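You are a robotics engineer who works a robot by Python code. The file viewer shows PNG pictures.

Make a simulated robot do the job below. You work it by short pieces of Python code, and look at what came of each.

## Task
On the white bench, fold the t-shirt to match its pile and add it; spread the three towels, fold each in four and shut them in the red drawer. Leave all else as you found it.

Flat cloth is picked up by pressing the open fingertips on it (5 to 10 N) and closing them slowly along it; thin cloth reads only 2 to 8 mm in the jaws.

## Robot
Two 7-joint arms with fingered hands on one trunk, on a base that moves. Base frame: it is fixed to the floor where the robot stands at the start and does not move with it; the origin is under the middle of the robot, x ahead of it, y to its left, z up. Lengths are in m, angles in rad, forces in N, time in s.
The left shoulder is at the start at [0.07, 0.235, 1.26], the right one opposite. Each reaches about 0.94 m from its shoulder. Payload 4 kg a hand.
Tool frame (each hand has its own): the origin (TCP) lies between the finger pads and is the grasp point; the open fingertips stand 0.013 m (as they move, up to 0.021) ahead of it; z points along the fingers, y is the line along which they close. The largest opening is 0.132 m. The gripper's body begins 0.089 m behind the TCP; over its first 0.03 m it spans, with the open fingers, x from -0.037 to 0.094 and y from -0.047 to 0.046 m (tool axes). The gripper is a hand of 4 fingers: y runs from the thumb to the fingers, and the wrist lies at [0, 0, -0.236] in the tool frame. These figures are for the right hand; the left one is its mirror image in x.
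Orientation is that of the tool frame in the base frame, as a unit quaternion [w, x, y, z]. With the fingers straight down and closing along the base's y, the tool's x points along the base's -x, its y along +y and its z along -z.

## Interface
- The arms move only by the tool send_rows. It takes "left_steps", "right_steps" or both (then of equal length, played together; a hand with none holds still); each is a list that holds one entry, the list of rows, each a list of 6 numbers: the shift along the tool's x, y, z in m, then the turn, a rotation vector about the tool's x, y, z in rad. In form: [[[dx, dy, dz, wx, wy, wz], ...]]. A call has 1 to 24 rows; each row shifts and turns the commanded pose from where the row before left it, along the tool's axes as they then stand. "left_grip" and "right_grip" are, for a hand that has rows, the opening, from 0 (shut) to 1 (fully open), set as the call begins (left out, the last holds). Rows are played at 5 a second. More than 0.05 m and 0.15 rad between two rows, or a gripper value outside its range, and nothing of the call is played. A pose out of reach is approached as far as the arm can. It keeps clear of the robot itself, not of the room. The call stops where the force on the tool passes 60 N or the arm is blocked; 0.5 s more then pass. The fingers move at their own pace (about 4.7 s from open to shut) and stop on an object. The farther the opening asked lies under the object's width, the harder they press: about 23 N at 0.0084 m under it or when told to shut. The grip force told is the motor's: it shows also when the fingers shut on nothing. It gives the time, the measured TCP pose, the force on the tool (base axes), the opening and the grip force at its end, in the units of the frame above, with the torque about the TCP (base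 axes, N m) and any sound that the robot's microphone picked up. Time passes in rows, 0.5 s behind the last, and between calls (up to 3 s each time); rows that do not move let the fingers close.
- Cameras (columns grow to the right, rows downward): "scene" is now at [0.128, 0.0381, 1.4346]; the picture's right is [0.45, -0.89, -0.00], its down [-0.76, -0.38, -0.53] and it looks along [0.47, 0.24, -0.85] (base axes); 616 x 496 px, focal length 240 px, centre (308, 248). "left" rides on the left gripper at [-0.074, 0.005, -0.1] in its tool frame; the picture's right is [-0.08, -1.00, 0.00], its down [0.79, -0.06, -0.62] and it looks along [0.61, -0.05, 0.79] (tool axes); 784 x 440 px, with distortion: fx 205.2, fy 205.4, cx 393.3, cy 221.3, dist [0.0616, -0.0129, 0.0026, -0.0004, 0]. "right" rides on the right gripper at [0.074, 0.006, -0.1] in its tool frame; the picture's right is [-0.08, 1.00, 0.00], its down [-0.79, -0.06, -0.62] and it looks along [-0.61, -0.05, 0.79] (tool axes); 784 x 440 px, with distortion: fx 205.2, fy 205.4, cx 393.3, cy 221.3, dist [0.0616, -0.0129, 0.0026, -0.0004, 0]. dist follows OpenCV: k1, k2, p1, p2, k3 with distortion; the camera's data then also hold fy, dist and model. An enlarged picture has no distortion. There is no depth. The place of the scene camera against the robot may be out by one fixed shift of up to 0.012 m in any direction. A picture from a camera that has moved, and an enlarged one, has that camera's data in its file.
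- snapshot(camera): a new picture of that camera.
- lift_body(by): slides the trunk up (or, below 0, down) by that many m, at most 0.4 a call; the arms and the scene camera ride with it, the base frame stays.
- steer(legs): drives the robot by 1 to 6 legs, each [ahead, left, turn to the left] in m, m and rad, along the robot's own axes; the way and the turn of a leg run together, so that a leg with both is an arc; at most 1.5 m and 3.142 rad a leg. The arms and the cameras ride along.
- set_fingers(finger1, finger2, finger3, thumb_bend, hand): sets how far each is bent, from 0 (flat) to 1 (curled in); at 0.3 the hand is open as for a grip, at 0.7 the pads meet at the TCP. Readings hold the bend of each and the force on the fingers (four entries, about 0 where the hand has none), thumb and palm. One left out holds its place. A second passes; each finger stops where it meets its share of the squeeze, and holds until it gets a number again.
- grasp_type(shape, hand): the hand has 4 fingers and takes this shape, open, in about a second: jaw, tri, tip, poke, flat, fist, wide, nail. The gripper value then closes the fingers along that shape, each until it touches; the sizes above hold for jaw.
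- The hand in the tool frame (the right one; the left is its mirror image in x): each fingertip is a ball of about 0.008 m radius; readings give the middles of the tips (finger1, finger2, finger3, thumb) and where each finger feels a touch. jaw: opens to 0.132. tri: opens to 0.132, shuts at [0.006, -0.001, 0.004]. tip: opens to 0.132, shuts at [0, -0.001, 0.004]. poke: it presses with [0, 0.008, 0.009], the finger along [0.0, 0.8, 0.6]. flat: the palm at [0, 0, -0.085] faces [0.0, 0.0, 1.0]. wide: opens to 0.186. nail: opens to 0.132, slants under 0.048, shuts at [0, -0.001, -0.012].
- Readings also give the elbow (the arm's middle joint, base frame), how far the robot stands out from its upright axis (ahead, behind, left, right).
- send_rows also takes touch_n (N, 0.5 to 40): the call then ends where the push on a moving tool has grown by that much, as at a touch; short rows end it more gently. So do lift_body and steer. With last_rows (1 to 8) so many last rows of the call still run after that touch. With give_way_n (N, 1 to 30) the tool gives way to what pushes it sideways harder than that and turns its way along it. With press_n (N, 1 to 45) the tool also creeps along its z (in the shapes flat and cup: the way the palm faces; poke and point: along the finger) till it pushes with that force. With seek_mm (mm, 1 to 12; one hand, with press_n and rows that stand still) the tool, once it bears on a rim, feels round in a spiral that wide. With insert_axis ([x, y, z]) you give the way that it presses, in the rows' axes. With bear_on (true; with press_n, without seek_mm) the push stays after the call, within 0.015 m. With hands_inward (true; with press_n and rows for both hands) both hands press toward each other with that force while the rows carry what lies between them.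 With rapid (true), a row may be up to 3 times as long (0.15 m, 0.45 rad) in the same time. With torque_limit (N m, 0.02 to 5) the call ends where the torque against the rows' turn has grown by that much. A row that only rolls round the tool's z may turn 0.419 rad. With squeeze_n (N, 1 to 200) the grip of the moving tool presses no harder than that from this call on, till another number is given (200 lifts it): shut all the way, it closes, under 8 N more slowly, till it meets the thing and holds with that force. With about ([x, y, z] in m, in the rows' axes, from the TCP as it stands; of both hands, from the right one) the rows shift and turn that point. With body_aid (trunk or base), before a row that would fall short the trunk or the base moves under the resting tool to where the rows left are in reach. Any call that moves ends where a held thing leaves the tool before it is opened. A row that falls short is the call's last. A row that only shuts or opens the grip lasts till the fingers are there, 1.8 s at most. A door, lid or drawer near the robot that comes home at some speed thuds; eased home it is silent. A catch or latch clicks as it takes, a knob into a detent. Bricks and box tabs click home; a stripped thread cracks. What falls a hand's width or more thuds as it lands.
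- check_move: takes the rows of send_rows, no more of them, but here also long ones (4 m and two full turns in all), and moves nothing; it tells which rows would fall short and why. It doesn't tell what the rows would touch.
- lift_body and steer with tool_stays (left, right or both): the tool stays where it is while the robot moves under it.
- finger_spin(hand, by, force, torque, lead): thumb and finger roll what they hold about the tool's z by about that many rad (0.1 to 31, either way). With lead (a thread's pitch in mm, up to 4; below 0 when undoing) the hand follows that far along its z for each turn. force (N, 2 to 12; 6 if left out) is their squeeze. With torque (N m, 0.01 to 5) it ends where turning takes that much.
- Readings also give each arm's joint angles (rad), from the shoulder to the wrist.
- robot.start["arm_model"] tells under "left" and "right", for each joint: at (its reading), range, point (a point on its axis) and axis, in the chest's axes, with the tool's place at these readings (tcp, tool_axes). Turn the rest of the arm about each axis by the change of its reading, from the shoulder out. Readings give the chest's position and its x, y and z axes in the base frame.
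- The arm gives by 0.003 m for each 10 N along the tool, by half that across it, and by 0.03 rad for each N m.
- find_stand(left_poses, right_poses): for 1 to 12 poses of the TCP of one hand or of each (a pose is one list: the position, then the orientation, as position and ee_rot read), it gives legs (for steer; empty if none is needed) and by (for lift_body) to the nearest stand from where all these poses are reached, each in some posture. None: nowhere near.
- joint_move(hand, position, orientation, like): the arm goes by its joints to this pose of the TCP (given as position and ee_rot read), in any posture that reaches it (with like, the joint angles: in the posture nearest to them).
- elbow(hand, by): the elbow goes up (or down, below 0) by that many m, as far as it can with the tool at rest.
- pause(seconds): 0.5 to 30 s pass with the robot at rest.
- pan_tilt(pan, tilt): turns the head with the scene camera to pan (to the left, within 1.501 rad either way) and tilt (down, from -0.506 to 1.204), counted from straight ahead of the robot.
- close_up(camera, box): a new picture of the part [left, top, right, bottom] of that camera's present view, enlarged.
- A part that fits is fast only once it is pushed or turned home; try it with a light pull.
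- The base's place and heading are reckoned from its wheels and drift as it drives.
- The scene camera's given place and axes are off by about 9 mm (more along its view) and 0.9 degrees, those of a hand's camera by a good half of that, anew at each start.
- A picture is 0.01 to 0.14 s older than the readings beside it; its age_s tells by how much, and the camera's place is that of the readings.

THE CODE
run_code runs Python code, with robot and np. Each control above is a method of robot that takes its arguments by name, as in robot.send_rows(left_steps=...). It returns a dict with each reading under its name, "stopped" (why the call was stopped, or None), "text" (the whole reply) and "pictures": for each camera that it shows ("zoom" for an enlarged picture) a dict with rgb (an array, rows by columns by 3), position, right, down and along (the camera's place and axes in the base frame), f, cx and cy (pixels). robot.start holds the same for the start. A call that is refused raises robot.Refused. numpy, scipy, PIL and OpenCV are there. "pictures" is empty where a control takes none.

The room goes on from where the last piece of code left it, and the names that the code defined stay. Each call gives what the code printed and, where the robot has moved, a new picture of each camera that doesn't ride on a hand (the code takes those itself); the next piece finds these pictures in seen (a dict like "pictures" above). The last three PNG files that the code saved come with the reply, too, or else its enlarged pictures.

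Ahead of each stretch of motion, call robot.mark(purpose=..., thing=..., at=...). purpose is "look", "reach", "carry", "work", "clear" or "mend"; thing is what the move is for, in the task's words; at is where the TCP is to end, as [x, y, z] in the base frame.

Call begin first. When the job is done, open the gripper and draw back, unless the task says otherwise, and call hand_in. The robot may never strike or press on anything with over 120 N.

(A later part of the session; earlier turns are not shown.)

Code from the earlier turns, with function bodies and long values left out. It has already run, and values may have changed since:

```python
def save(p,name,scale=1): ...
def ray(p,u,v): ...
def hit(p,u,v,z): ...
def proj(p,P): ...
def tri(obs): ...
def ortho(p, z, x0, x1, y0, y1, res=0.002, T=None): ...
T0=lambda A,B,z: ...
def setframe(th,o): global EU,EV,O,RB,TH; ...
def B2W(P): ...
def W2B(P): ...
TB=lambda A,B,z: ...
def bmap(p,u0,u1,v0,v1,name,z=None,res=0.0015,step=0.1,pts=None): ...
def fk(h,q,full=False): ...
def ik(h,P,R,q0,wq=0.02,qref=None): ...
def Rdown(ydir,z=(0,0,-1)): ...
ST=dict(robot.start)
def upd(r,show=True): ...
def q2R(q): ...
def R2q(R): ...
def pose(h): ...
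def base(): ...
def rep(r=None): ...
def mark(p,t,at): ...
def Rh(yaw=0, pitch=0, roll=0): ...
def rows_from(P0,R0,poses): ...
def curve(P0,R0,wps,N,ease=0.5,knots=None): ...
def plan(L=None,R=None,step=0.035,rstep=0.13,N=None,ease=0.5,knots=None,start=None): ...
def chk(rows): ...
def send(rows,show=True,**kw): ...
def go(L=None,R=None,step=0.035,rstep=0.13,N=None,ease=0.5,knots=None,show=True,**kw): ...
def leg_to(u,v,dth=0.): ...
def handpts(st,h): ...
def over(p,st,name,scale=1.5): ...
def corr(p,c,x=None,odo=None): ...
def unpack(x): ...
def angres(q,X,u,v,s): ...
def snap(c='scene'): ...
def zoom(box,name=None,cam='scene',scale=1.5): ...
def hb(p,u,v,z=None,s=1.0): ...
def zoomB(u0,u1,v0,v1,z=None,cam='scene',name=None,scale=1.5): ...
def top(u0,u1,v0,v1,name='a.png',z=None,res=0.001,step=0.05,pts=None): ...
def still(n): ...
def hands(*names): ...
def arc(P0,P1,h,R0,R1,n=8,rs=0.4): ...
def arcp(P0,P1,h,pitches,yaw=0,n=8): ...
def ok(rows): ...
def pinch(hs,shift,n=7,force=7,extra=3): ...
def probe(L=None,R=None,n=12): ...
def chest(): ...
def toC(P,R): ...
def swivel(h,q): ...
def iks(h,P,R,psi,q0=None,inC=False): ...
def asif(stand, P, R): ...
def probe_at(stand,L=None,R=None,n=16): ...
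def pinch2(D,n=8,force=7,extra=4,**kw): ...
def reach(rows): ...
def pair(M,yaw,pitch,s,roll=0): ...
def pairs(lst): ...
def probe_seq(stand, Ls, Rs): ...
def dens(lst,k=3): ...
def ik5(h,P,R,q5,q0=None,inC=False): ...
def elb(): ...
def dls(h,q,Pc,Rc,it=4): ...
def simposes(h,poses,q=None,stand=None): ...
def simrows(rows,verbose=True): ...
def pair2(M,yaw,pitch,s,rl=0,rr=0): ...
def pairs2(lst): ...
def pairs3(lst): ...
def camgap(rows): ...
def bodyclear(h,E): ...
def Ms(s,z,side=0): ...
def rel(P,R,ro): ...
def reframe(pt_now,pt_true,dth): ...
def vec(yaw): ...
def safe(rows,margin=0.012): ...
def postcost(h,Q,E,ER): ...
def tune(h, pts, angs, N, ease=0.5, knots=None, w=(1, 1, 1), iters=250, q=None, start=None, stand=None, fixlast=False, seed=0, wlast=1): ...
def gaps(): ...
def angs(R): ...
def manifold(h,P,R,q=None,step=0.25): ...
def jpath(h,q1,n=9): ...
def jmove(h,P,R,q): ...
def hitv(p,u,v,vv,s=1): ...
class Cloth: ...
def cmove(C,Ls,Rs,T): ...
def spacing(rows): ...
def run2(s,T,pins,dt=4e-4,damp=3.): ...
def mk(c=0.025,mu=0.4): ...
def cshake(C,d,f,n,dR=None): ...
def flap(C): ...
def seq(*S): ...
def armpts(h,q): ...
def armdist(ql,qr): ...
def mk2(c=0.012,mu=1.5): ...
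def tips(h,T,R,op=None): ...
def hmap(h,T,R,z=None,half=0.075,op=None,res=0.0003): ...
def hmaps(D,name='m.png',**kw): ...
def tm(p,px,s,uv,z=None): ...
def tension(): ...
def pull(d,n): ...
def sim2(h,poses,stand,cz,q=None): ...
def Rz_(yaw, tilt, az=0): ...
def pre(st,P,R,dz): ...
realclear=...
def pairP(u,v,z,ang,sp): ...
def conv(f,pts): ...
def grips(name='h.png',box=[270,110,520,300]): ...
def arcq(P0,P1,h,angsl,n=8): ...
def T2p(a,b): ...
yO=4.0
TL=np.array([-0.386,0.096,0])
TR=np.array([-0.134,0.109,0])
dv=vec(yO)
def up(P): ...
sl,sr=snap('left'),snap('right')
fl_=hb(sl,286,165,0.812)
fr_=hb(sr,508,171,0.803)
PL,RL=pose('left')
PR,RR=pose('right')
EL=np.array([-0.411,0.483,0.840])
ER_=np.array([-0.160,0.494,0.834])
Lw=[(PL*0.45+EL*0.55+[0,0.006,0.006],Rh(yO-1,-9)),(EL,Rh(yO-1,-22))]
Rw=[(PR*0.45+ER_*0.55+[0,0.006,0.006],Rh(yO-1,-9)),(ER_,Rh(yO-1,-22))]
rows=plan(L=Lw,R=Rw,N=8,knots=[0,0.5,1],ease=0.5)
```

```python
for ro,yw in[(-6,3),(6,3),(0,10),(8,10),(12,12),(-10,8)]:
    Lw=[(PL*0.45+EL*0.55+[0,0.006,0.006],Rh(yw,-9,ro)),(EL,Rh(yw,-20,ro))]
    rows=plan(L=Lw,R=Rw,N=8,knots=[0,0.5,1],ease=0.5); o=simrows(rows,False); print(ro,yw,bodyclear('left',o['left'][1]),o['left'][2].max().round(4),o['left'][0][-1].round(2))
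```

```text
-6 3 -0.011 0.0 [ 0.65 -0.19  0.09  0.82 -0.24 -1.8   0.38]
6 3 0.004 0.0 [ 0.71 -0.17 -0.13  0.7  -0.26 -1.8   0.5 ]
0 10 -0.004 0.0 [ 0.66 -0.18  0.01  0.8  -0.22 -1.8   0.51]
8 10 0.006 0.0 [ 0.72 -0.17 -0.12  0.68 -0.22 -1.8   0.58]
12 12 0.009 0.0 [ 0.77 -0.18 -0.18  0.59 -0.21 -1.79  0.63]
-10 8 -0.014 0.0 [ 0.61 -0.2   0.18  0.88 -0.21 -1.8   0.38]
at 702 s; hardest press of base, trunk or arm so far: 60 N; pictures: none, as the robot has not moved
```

```python
r=upd(robot.elbow(hand='left',by=0.012)); print(realclear('left'))
PL,RL=pose('left');PR,RR=pose('right')
Lw=[(PL*0.45+EL*0.55+[0,0.006,0.006],Rh(yO-1,-9)),(EL,Rh(yO-1,-22))]
Rw=[(PR*0.45+ER_*0.55+[0,0.006,0.006],Rh(yO-1,-9)),(ER_,Rh(yO-1,-22))]
rows=plan(L=Lw,R=Rw,N=8,knots=[0,0.5,1],ease=0.5)
if safe(rows,0.006):
    send(rows); print(tension())
    top(-0.55,0.0,0.1,0.7,'t.png'); grips(box=[220,60,560,300])
```

```text
t=703.5 stopped=None base=[-0.301 -0.088  0.016] chestz=1.379
  l P=[-0.4037  0.3952  0.9007] y=[-0.07  0.99  0.11] z=[-0.    0.11 -0.99] F=[ 3.  -0.2  1.4] op=0.0000 gf=23.0 ff=[0.1, 0.1, 0.0, 0.1, 0.0, 0.0] q=[ 0.22  0.14 -0.65  1.81  0.65 -1.87  0.07]
  r P=[-0.1545  0.4084  0.8999] y=[-0.06  0.99  0.1 ] z=[-0.01  0.1  -0.99] F=[-2.5 -0.3 -0.2] op=0.0000 gf=22.7 ff=[0.0, 0.0, 0.1, 0.1, 0.0, 0.0] q=[ 0.08 -0.01 -0.19  1.87 -0.02 -1.84  0.17]
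   hardest press of base, trunk or arm so far 60 N
   stops so far 1
0.039
  sim left min q2 -0.20 (row 8), min|elbow y| 0.160, min q6 -1.93, max q4 1.73, q5 0.44..0.64, err 0.0000, low elbow 1.05 end [ 0.74 -0.2  -0.18  0.63  0.44 -1.78 -0.14]
  sim right min q2 -0.11 (row 8), min|elbow y| 0.197, min q6 -1.91, max q4 1.78, q5 -0.02..-0.01, err 0.0000, low elbow 1.04 end [ 0.72 -0.11 -0.07  0.69 -0.01 -1.8   0.1 ]
  clear {'left': 0.01, 'right': 0.021} camgap 0.090
8 rows: every row is in reach
left fingertips at the last pose, as now bent (base frame): [[0.754, 0.925, 0.837], [0.756, 0.95, 0.83], [0.732, 0.966, 0.843], [0.74, 0.945, 0.84]]
right fingertips at the last pose, as now bent (base frame): [[0.818, 0.73, 0.831], [0.835, 0.711, 0.825], [0.829, 0.685, 0.836], [0.819, 0.705, 0.836]]
t=705.6 stopped=None base=[-0.301 -0.088  0.016] chestz=1.380
  l P=[-0.411   0.4844  0.84  ] y=[-0.05  0.92 -0.38] z=[ 0.01 -0.38 -0.93] F=[ 3.5 -0.5  1.3] op=0.0000 gf=23.3 ff=[0.1, 0.0, 0.1, 0.0, 0.0, 0.0] q=[ 0.72 -0.19 -0.2   0.68  0.44 -1.81 -0.13]
  r P=[-0.1605  0.4954  0.8339] y=[-0.05  0.93 -0.37] z=[ 0.02 -0.37 -0.93] F=[-3.8 -0.4 -0.6] op=0.0000 gf=22.9 ff=[0.0, 0.1, 0.0, 0.1, 0.0, 0.0] q=[ 0.69 -0.11 -0.07  0.74 -0.01 -1.82  0.1 ]
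   left joints allow a turn about the tool's z of [4.014, -3.491]
   right joints allow a turn about the tool's z of [3.665, -3.84]
   hardest press of base, trunk or arm so far 60 N
   stops so far 1
(3.5, 0.2508)
at 706 s; hardest press of base, trunk or arm so far: 60 N; pictures: scene, t.png, h.png
```

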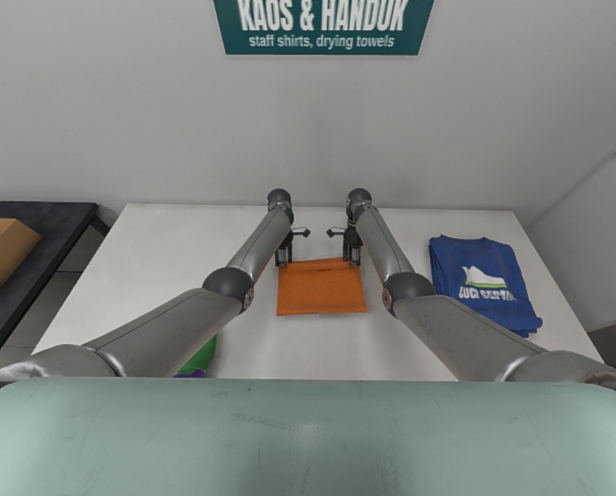

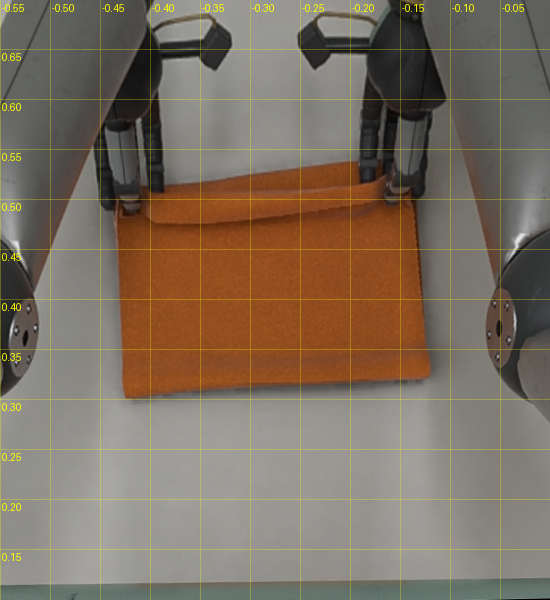

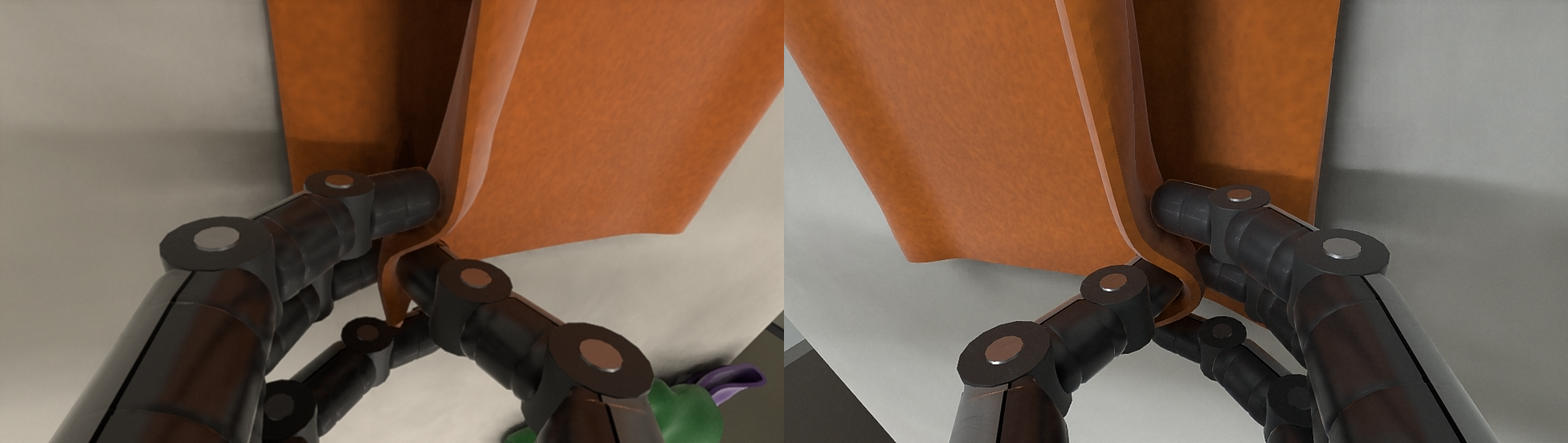

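```python
PL,RL=pose('left');PR,RR=pose('right')
Lw=[(PL+[-0.001,0.020,0.0],Rh(3,-12)),(PL+[-0.005,0.068,0.001],Rh(3,6)),(PL+[-0.007,0.085,0.032],Rh(3,12)),(np.array([-0.425,0.50,0.92]),Rh(45,10,-8)),(np.array([-0.415,0.415,0.895]),Rh(92,-2,-6))]
Rw=[(PR+[-0.001,0.020,0.002],Rh(3,-12)),(PR+[-0.002,0.068,0.005],Rh(3,6)),(PR+[-0.002,0.085,0.035],Rh(3,12)),(np.array([-0.11,0.50,0.94]),Rh(3,16)),(np.array([-0.03,0.34,0.955]),Rh(3,20))]
rows=plan(L=Lw,R=Rw,N=24,knots=[0,0.21,0.38,0.49,0.73,1],ease=0.1); print(len(rows['left']))
if safe(rows,0.005):
    mark('clear','orange towel',Rw[-1][0])
    send(rows,left_grip=0.38,right_grip=0.38)
    hands(); top(-0.55,0.0,0.1,0.7,'t.png')
```

```text
24
  sim left min q2 -0.19 (row 1), min|elbow y| 0.162, min q6 -1.97, max q4 1.64, q5 0.44..1.36, err 0.0000, low elbow 1.07 end [ 0.42  0.21 -0.88  1.64  1.36 -1.97  1.09]
  sim right min q2 -0.18 (row 24), min|elbow y| 0.183, min q6 -1.80, max q4 2.32, q5 -0.05..0.00, err 0.0000, low elbow 1.03 end [-0.22 -0.18  0.24  2.32 -0.03 -1.72 -0.29]
  clear {'left': 0.005, 'right': 0.01} camgap 0.090
24 rows: every row is in reach
left fingertips at the last pose, as now bent (base frame): [[0.702, 0.939, 0.894], [0.677, 0.944, 0.888], [0.661, 0.916, 0.893], [0.682, 0.925, 0.892]]
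right fingertips at the last pose, as now bent (base frame): [[0.707, 0.562, 0.952], [0.725, 0.544, 0.954], [0.715, 0.516, 0.953], [0.706, 0.538, 0.951]]
at 706 s; hardest press of base, trunk or arm so far: 60 N; pictures: scene
```

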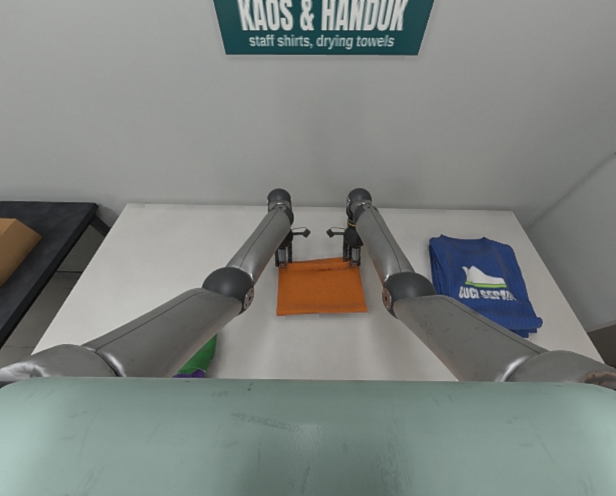

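```python
Lw=[(PL+[-0.001,0.020,0.0],Rh(3,-12)),(PL+[-0.005,0.068,0.001],Rh(3,6)),(PL+[-0.007,0.085,0.032],Rh(3,12)),(np.array([-0.425,0.50,0.915]),Rh(45,10,-10)),(np.array([-0.415,0.415,0.895]),Rh(92,-4,-14))]
Rw=[(PR+[-0.001,0.020,0.002],Rh(3,-12)),(PR+[-0.002,0.068,0.005],Rh(3,6)),(PR+[-0.002,0.085,0.035],Rh(3,12)),(np.array([-0.12,0.51,0.935]),Rh(3,18)),(np.array([-0.06,0.38,0.95]),Rh(3,26))]
rows=plan(L=Lw,R=Rw,N=24,knots=[0,0.21,0.38,0.49,0.73,1],ease=0.1); print(len(rows['left']))
if safe(rows,0.003):
    mark('clear','orange towel',Rw[-1][0])
    send(rows,left_grip=0.38,right_grip=0.38)
    hands(); top(-0.55,0.0,0.1,0.7,'t.png')
```

```text
24
  sim left min q2 -0.19 (row 1), min|elbow y| 0.162, min q6 -1.80, max q4 1.74, q5 0.44..1.44, err 0.0000, low elbow 1.06 end [ 0.31  0.19 -0.81  1.74  1.44 -1.79  1.  ]
  sim right min q2 -0.12 (row 24), min|elbow y| 0.197, min q6 -1.80, max q4 2.25, q5 -0.06..0.00, err 0.0000, low elbow 1.03 end [-0.22 -0.12  0.13  2.25 -0.06 -1.57 -0.15]
  clear {'left': 0.005, 'right': 0.019} camgap 0.090
24 rows: every row is in reach
left fingertips at the last pose, as now bent (base frame): [[0.701, 0.939, 0.897], [0.677, 0.943, 0.888], [0.661, 0.916, 0.89], [0.682, 0.925, 0.892]]
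right fingertips at the last pose, as now bent (base frame): [[0.737, 0.602, 0.946], [0.756, 0.584, 0.95], [0.746, 0.556, 0.947], [0.737, 0.578, 0.945]]
t=711.0 stopped=None base=[-0.301 -0.088  0.016] chestz=1.380
  l P=[-0.4168  0.4126  0.8946] y=[-1.   -0.04 -0.07] z=[ 0.06  0.25 -0.97] F=[-0.1 -0.2  1.5] op=0.0503 gf=0.0 ff=[0.0, 0.0, 0.0, 0.0, 0.1, 0.0] q=[ 0.21  0.15 -0.7   1.8   1.17 -1.72  1.16]
  r P=[-0.0594  0.3784  0.9506] y=[-0.05  0.9   0.43] z=[-0.02  0.43 -0.9 ] F=[ 0.7 -0.3  0.3] op=0.0502 gf=0.1 ff=[0.0, 0.0, 0.0, 0.0, 0.0, 0.0] q=[-0.22 -0.13  0.13  2.26 -0.06 -1.58 -0.17]
   left joints allow a turn about the tool's z of [5.061, -1.92]
   right joints allow a turn about the tool's z of [3.84, -0.349]
   hardest press of base, trunk or arm so far 60 N
   stops so far 1
at 711 s; hardest press of base, trunk or arm so far: 60 N; pictures: scene, h.png, t.png
```

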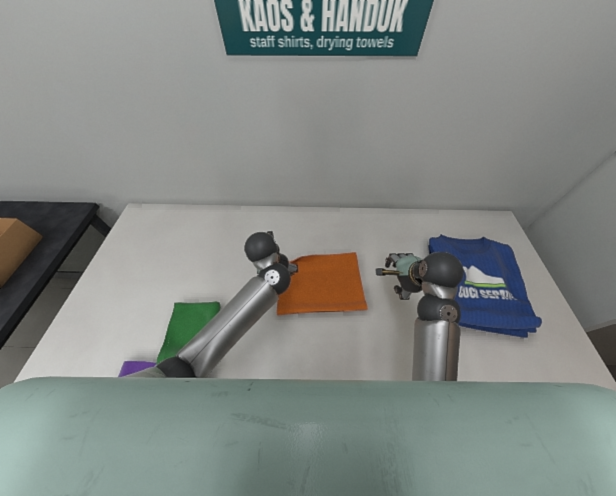

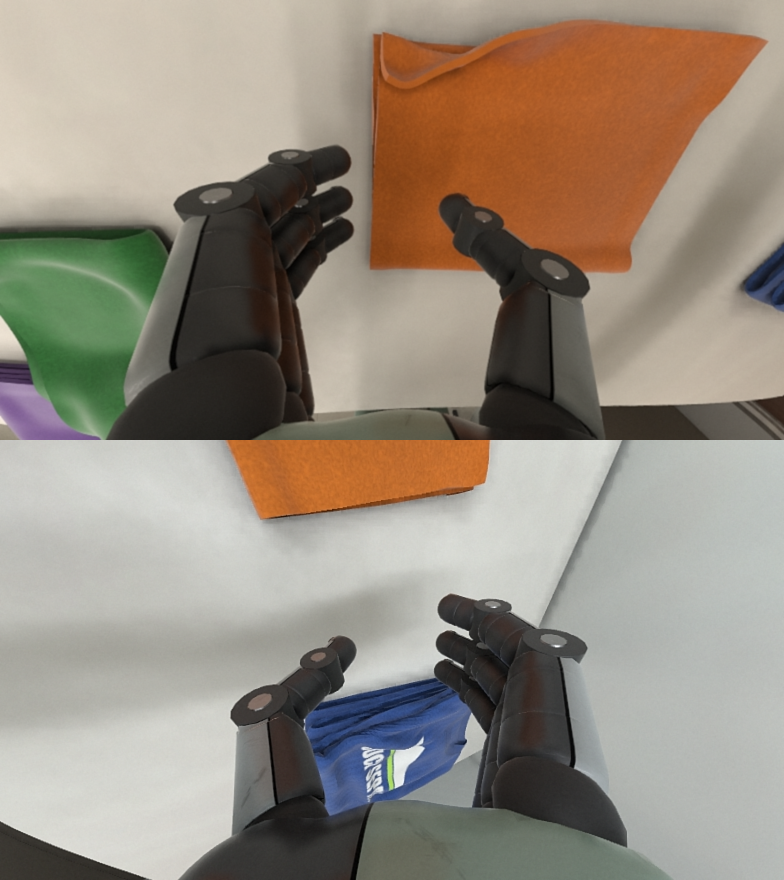

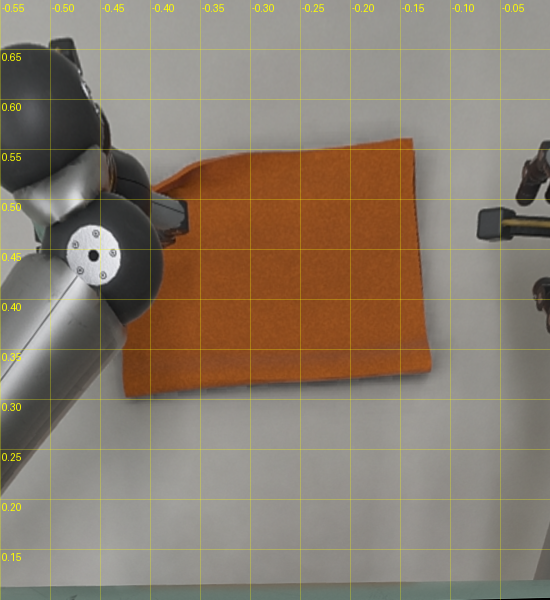

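```python
pl=zoom([330,0,620,290],name='h.png',cam='left')
bmap(pl,-0.5,-0.25,0.28,0.58,'m.png',0.815,0.0004,0.02)
sl=snap('left')
for z in(0.815,0.825,0.835): print(z,hb(sl,395,85,z),hb(sl,382,35,z),hb(sl,470,52,z))
```

```text
0.815 [-0.4186  0.4842  0.815 ] [-0.4311  0.5111  0.815 ] [-0.3661  0.5109  0.815 ]
0.825 [-0.4193  0.4826  0.825 ] [-0.4311  0.5081  0.825 ] [-0.3696  0.5078  0.825 ]
0.835 [-0.4201  0.481   0.835 ] [-0.4312  0.5051  0.835 ] [-0.3732  0.5048  0.835 ]
at 711 s; hardest press of base, trunk or arm so far: 60 N; pictures: h.png, m.png
```

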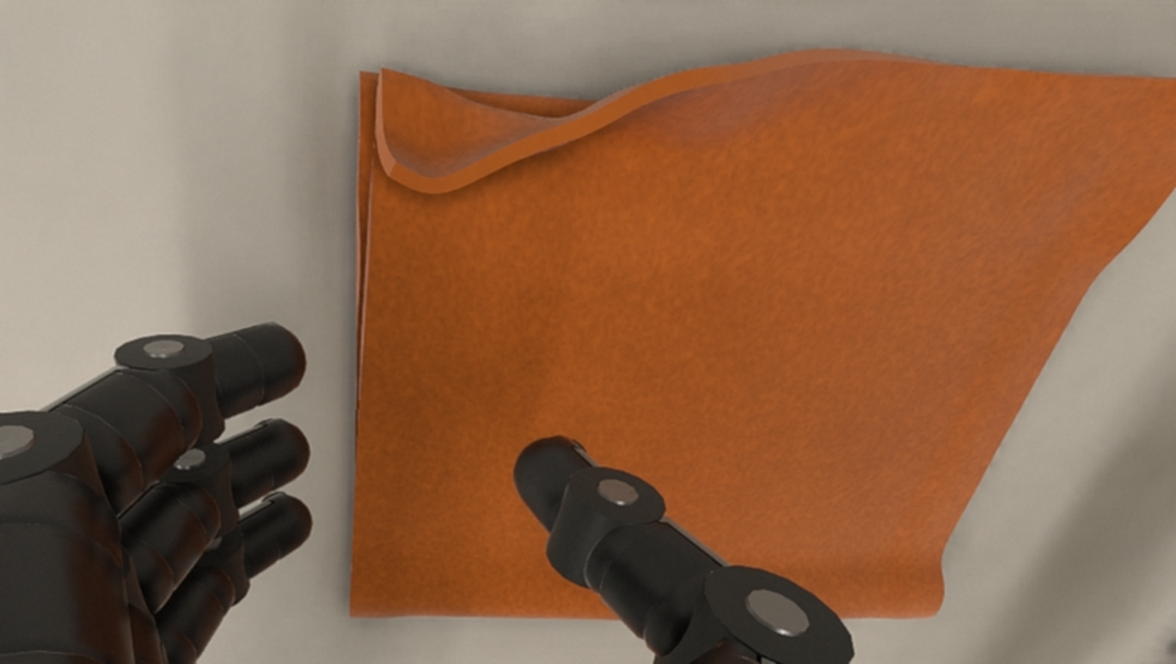

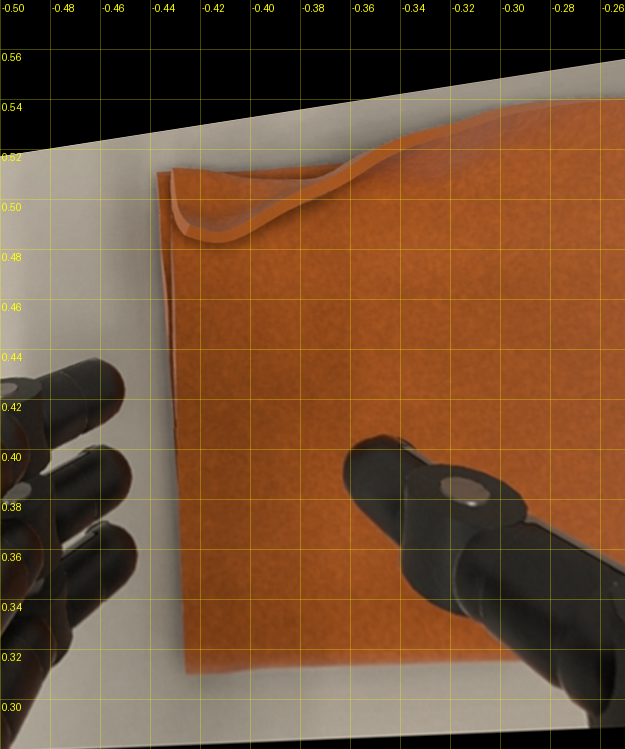

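```python
mark('reach','orange towel',[-0.411,0.425,0.87])
r=upd(robot.steer(legs=[leg_to(-0.10,-0.11,0.03)],tool_stays='left'))
pl=zoom([330,0,620,290],cam='left'); bmap(pl,-0.5,-0.25,0.28,0.58,'m.png',0.815,0.0004,0.02)
top(-0.55,0.3,0.1,0.7,'t.png')
```

```text
t=715.6 stopped=None base=[-0.102 -0.11   0.032] chestz=1.380
  l P=[-0.4172  0.4118  0.8942] y=[-1.   -0.04 -0.07] z=[ 0.06  0.24 -0.97] F=[ 0.  -0.2  1.7] op=0.0503 gf=0.0 ff=[0.0, 0.0, 0.0, 0.0, 0.0, 0.0] q=[ 0.16  0.08 -0.04  1.75  1.03 -1.74  0.62]
  r P=[0.1348 0.3607 0.9507] y=[-0.07  0.9   0.44] z=[-0.03  0.44 -0.9 ] F=[ 0.7 -0.5  0.5] op=0.0502 gf=0.0 ff=[0.1, 0.0, 0.0, 0.1, 0.0, 0.1] q=[-0.22 -0.13  0.14  2.26 -0.06 -1.57 -0.17]
   hardest press of base, trunk or arm so far 60 N
   stops so far 1
at 716 s; hardest press of base, trunk or arm so far: 60 N; pictures: scene, m.png, t.png
```

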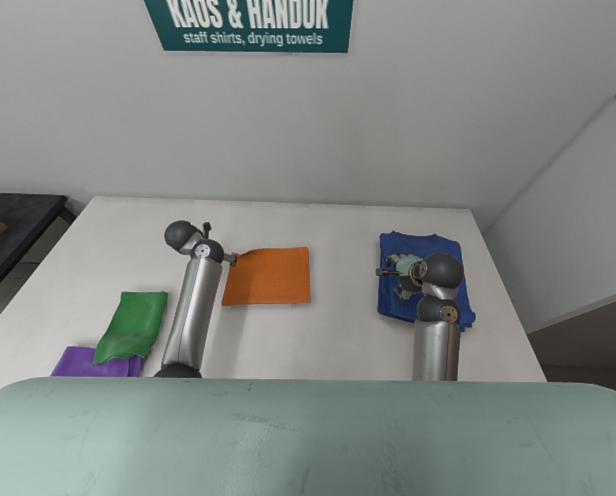

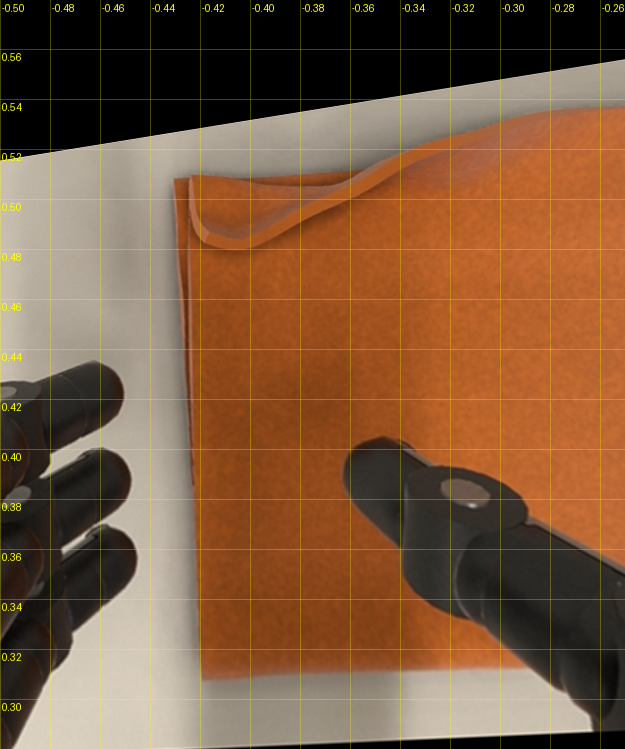

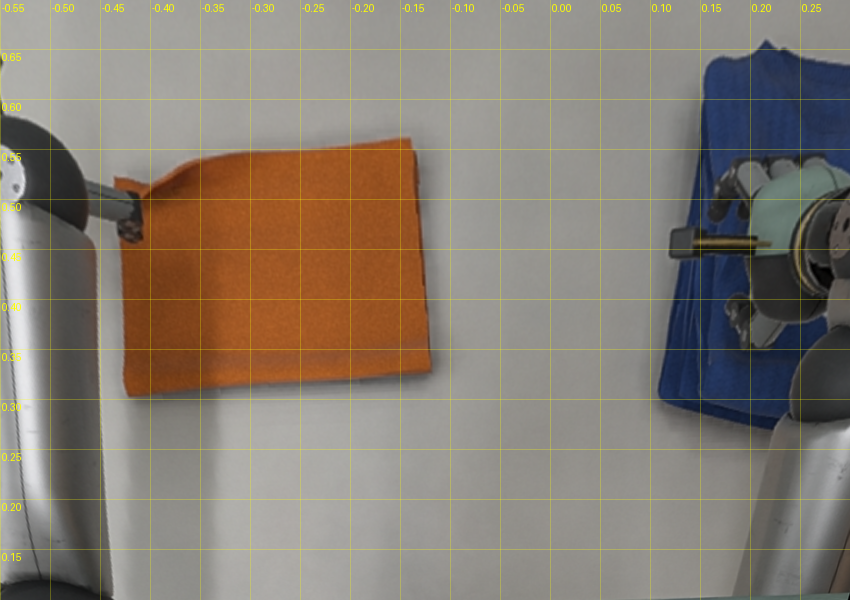

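```python
Rt=Rh(92,8,-10); off=Rt@np.array(ST['left_fingertips'][3])
path=[(-0.403,0.447,0.848),(-0.403,0.463,0.834),(-0.404,0.485,0.836),(-0.406,0.510,0.845),(-0.409,0.548,0.840),(-0.409,0.556,0.868)]
Lw=[(np.array(p_)-off,Rt) for p_ in path]
T2=np.array([-0.403,0.425,0])
Lw+=[(np.array([-0.42,0.49,0.895]),Rh(92,0,-8)),(T2+[0,0,0.872],Rh(92,-4,-3))]
rows=plan(L=Lw,N=24,knots=[0,0.17,0.25,0.34,0.43,0.55,0.66,0.83,1],ease=0.15); print(len(rows['left']))
if safe(rows):
    mark('mend','orange towel',Lw[4][0])
    send(rows)
    pl=zoom([300,0,620,290],name='h.png',cam='left'); hmaps({'left':(T2+[0,0,0.82],Rh(92,-6))},half=0.13)
    top(-0.55,0.3,0.1,0.7,'t.png')
```

```text
24
  sim left min q2 -0.02 (row 13), min|elbow y| 0.228, min q6 -1.84, max q4 1.68, q5 0.79..1.03, err 0.0000, low elbow 1.05 end [ 0.31  0.13 -0.15  1.48  1.02 -1.84  0.69]
  clear {'left': 0.036} 
24 rows: every row is in reach
left fingertips at the last pose, as now bent (base frame): [[0.706, 0.961, 0.866], [0.684, 0.953, 0.865], [0.663, 0.946, 0.864], [0.705, 0.889, 0.871]]
t=720.9 stopped=None base=[-0.103 -0.11   0.032] chestz=1.380
  l P=[-0.4029  0.4242  0.8722] y=[-1.   -0.03 -0.07] z=[ 0.06  0.06 -1.  ] F=[-0.2 -0.2  1.5] op=0.0503 gf=0.1 ff=[0.0, 0.0, 0.1, 0.0, 0.0, 0.0] q=[ 0.3   0.13 -0.16  1.51  1.   -1.84  0.72]
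  r P=[0.1349 0.3602 0.9509] y=[-0.07  0.9   0.44] z=[-0.03  0.44 -0.9 ] F=[ 0.7 -0.4  0.6] op=0.0502 gf=0.0 ff=[0.0, 0.0, 0.0, 0.0, 0.0, 0.1] q=[-0.22 -0.13  0.14  2.26 -0.06 -1.57 -0.17]
   left joints allow a turn about the tool's z of [5.236, -2.443]
   hardest press of base, trunk or arm so far 60 N
   stops so far 1
at 721 s; hardest press of base, trunk or arm so far: 60 N; pictures: scene, h.png, m.png, t.png
```

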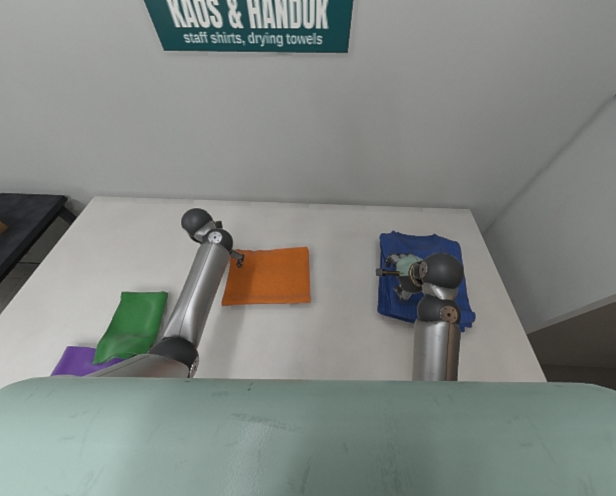

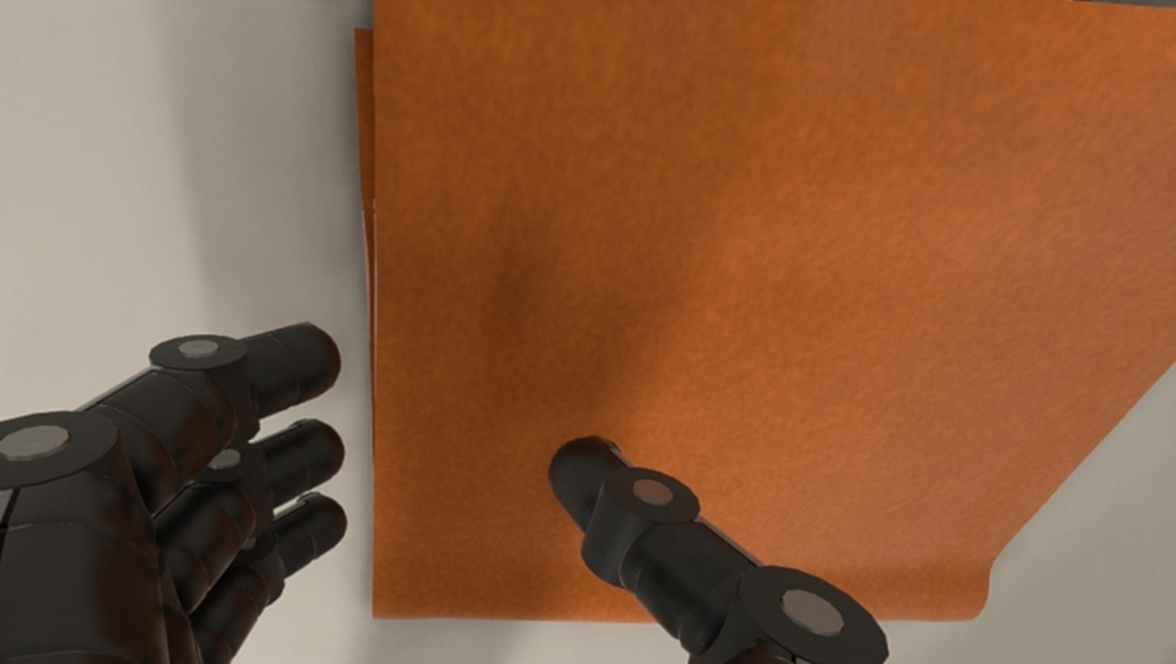

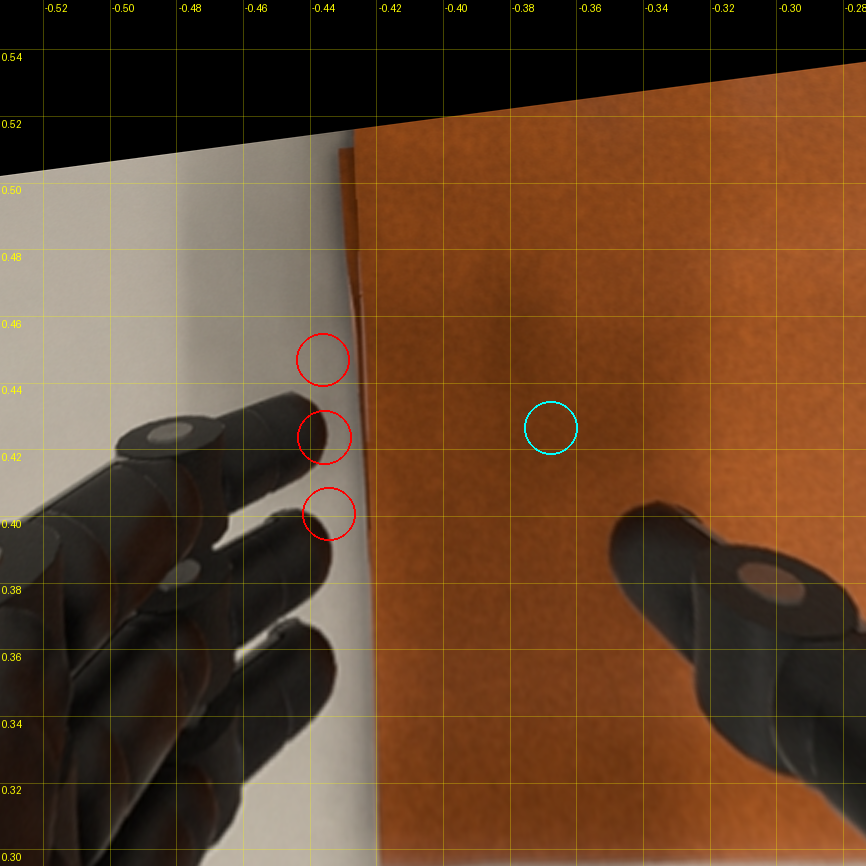

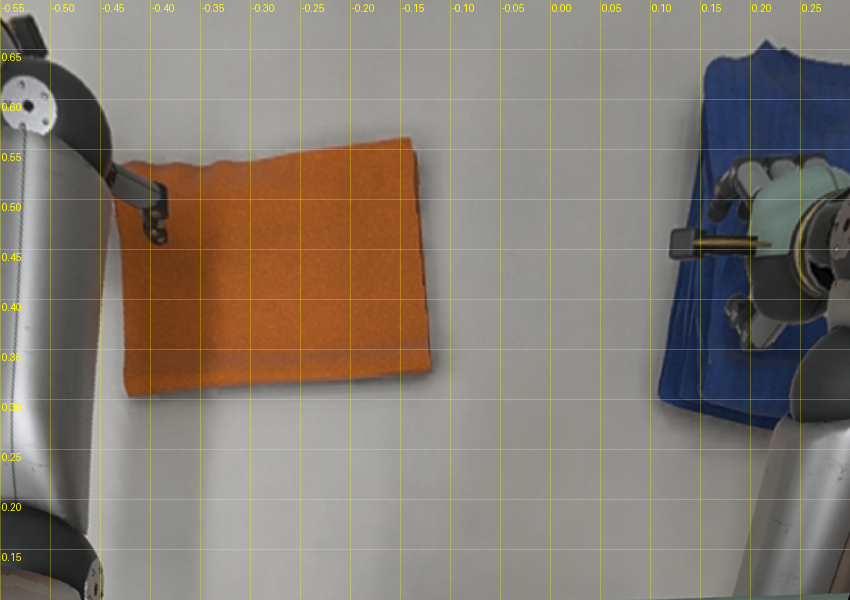

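```python
T2=np.array([-0.403,0.428,0])
rows=plan(L=[(T2+[0,0,0.826],Rh(93,-6))],N=4)
mark('reach','orange towel',T2+[0,0,0.82])
send(rows,show=False)
send({'left':still(4)},press_n=6.5,show=False)
print(pose('left')[0],ST['left_force'])
r=pinch2({'left':-0.021*vec(93)},n=7,force=6.5,extra=6)
zoom([200,0,600,330],name='h.png',cam='left'); top(-0.55,0.0,0.2,0.65,'t.png',res=0.0006)
```

```text
[-0.4019  0.4286  0.8211] [-0.2, -0.2, 1.5]
t=726.5 stopped=None base=[-0.102 -0.11   0.032] chestz=1.380
  l P=[-0.3802  0.4301  0.8193] y=[-0.99 -0.05 -0.11] z=[ 0.11  0.01 -0.99] F=[0.6 0.4 6.4] op=0.0020 gf=22.8 ff=[0.1, 0.0, 0.1, 0.1, 0.1, 0.0] q=[ 0.35 -0.02 -0.    1.3   0.96 -1.68  0.65]
  r P=[0.1353 0.3602 0.9507] y=[-0.07  0.89  0.44] z=[-0.03  0.44 -0.9 ] F=[ 0.7 -0.4  0.4] op=0.0502 gf=0.1 ff=[0.0, 0.0, 0.1, 0.0, 0.1, 0.0] q=[-0.22 -0.13  0.14  2.26 -0.06 -1.57 -0.17]
   left_mean force [-0.58, 0.72, 6.82]
   right_mean force [-0.19, -0.8, 0.54]
   left joints allow a turn about the tool's z of [5.585, -2.793]
   hardest press of base, trunk or arm so far 60 N
   stops so far 1
left gap f2-thumb 0.0264 [-0.0006  0.0111  0.0005 -0.0152]
at 727 s; hardest press of base, trunk or arm so far: 60 N; pictures: scene, h.png, t.png
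```

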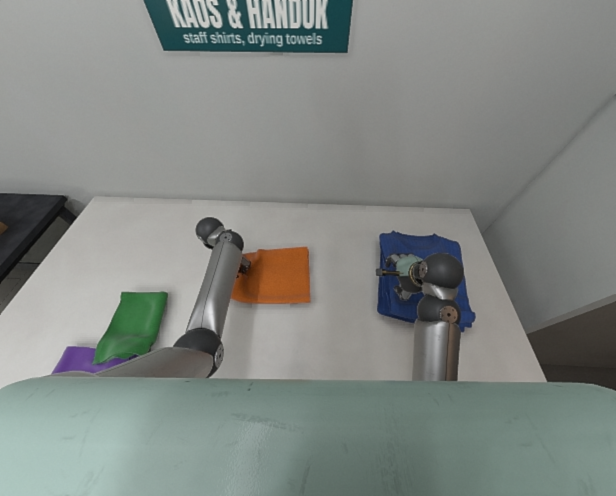

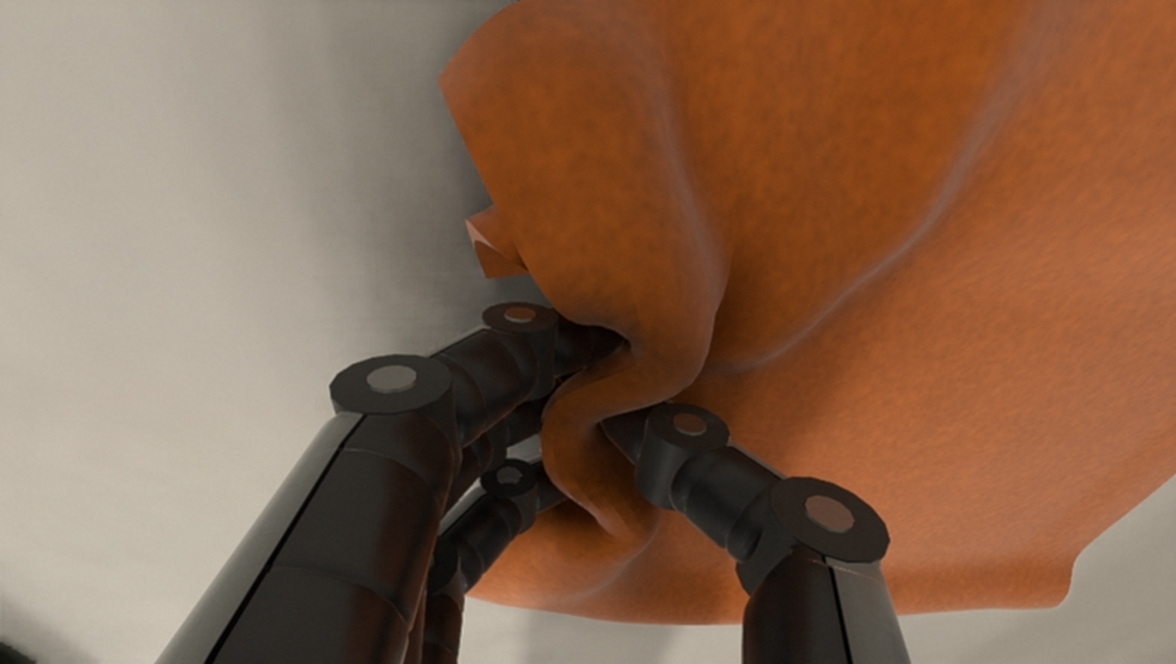

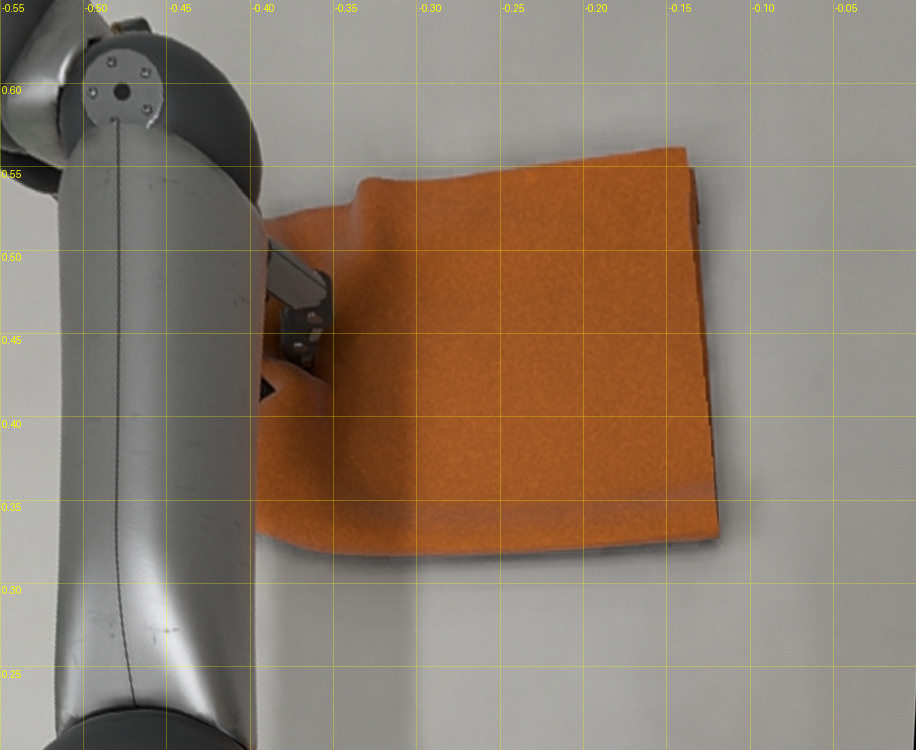

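```python
P0,R0_=pose('left'); E2=np.array([-0.183,0.444,0.852])
rows=plan(L=arcq(P0,E2,0.068,[(93,-6,0),(93,-4,-3),(94,6,-4),(95,18,-3),(95,28,0)]),N=14,ease=0.3,knots=np.linspace(0,1,9))
if safe(rows,0.005):
    mark('work','orange towel',E2)
    send(rows); gaps(); print(realclear('left'))
    zoom([200,0,600,330],name='h.png',cam='left'); zoomB(-0.4,-0.05,0.25,0.62,name='z.png')
```

```text
sim left min q2 -0.18 (row 14), min|elbow y| 0.147, min q6 -1.99, max q4 1.51, q5 0.88..1.07, err 0.0000, low elbow 1.06 end [ 0.69 -0.18 -1.03  0.8   0.88 -1.83  1.58]
  clear {'left': -0.0} 
14 rows: every row is in reach
left fingertips at the last pose, as now bent (base frame): [[0.794, 0.726, 0.845], [0.769, 0.728, 0.849], [0.751, 0.711, 0.846], [0.777, 0.706, 0.84]]
at 727 s; hardest press of base, trunk or arm so far: 60 N; pictures: scene
```

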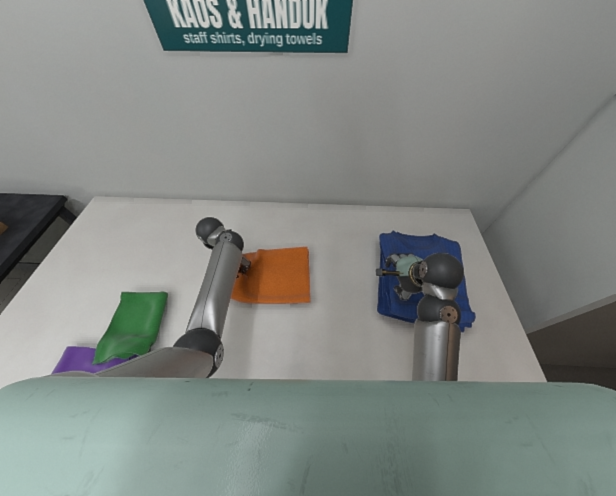

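```python
rows=plan(L=[(np.array([-0.366,0.431,0.858]),Rh(93,-4,-2)),(np.array([-0.332,0.434,0.892]),Rh(94,4,-4))],N=6,knots=[0,0.48,1],ease=0.4)
if safe(rows,0.005):
    mark('work','orange towel',E2)
    r=send(rows,show=False); gaps()
    b=base()
    r=upd(robot.steer(legs=[leg_to(b[0]+0.09,b[1]+0.006,b[2])]),False)
    P,R=pose('left')
    rows=plan(L=[(P*0.42+E2*0.58+[0.004,0,0.009],Rh(95,18,-3)),(E2,Rh(95,28,0))],N=7,knots=[0,0.52,1],ease=0.4)
    if not r['stopped'] and safe(rows,0.005):
        send(rows); gaps(); print(realclear('left'))
    zoom([200,0,600,330],name='h.png',cam='left'); zoomB(-0.4,-0.05,0.25,0.62,name='z.png')
```

```text
sim left min q2 -0.00 (row 1), min|elbow y| 0.232, min q6 -1.90, max q4 1.51, q5 0.98..1.07, err 0.0000, low elbow 1.06 end [ 0.4   0.21 -0.56  1.51  1.07 -1.9   1.03]
  clear {'left': 0.037} 
6 rows: every row is in reach
left fingertips at the last pose, as now bent (base frame): [[0.744, 0.864, 0.887], [0.719, 0.868, 0.885], [0.701, 0.851, 0.885], [0.728, 0.843, 0.886]]
left gap 0.0258 [-0.0017  0.0111  0.     -0.0144]
right gap 0.0686 [ 0.0331  0.0331  0.0335 -0.0355]
  sim left min q2 0.08 (row 7), min|elbow y| 0.236, min q6 -1.94, max q4 1.49, q5 0.94..1.05, err 0.0000, low elbow 1.08 end [ 0.63  0.08 -1.06  1.08  0.94 -1.92  1.49]
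  clear {'left': 0.039} 
7 rows: every row is in reach
left fingertips at the last pose, as now bent (base frame): [[0.795, 0.725, 0.848], [0.769, 0.729, 0.852], [0.751, 0.71, 0.85], [0.777, 0.708, 0.843]]
t=731.9 stopped=None base=[-0.014 -0.103  0.028] chestz=1.380
  l P=[-0.1837  0.4436  0.8522] y=[-0.88 -0.08  0.47] z=[-0.47 -0.04 -0.88] F=[-0.1 -0.7  1.4] op=0.0025 gf=22.9 ff=[0.0, 0.1, 0.1, 0.1, 0.0, 0.0] q=[ 0.63  0.09 -1.08  1.1   0.93 -1.93  1.5 ]
  r P=[0.2267 0.3663 0.9508] y=[-0.06  0.9   0.44] z=[-0.03  0.44 -0.9 ] F=[ 0.4 -0.4  0.8] op=0.0502 gf=0.0 ff=[0.0, 0.0, 0.0, 0.1, 0.0, 0.0] q=[-0.22 -0.13  0.14  2.26 -0.06 -1.57 -0.17]
   left joints allow a turn about the tool's z of [6.283, -1.92]
   hardest press of base, trunk or arm so far 60 N
   stops so far 1
left gap 0.0249 [-0.0007  0.012   0.0016 -0.0125]
right gap 0.0686 [ 0.0331  0.0331  0.0335 -0.0355]
0.039
at 732 s; hardest press of base, trunk or arm so far: 60 N; pictures: scene, h.png, z.png
```

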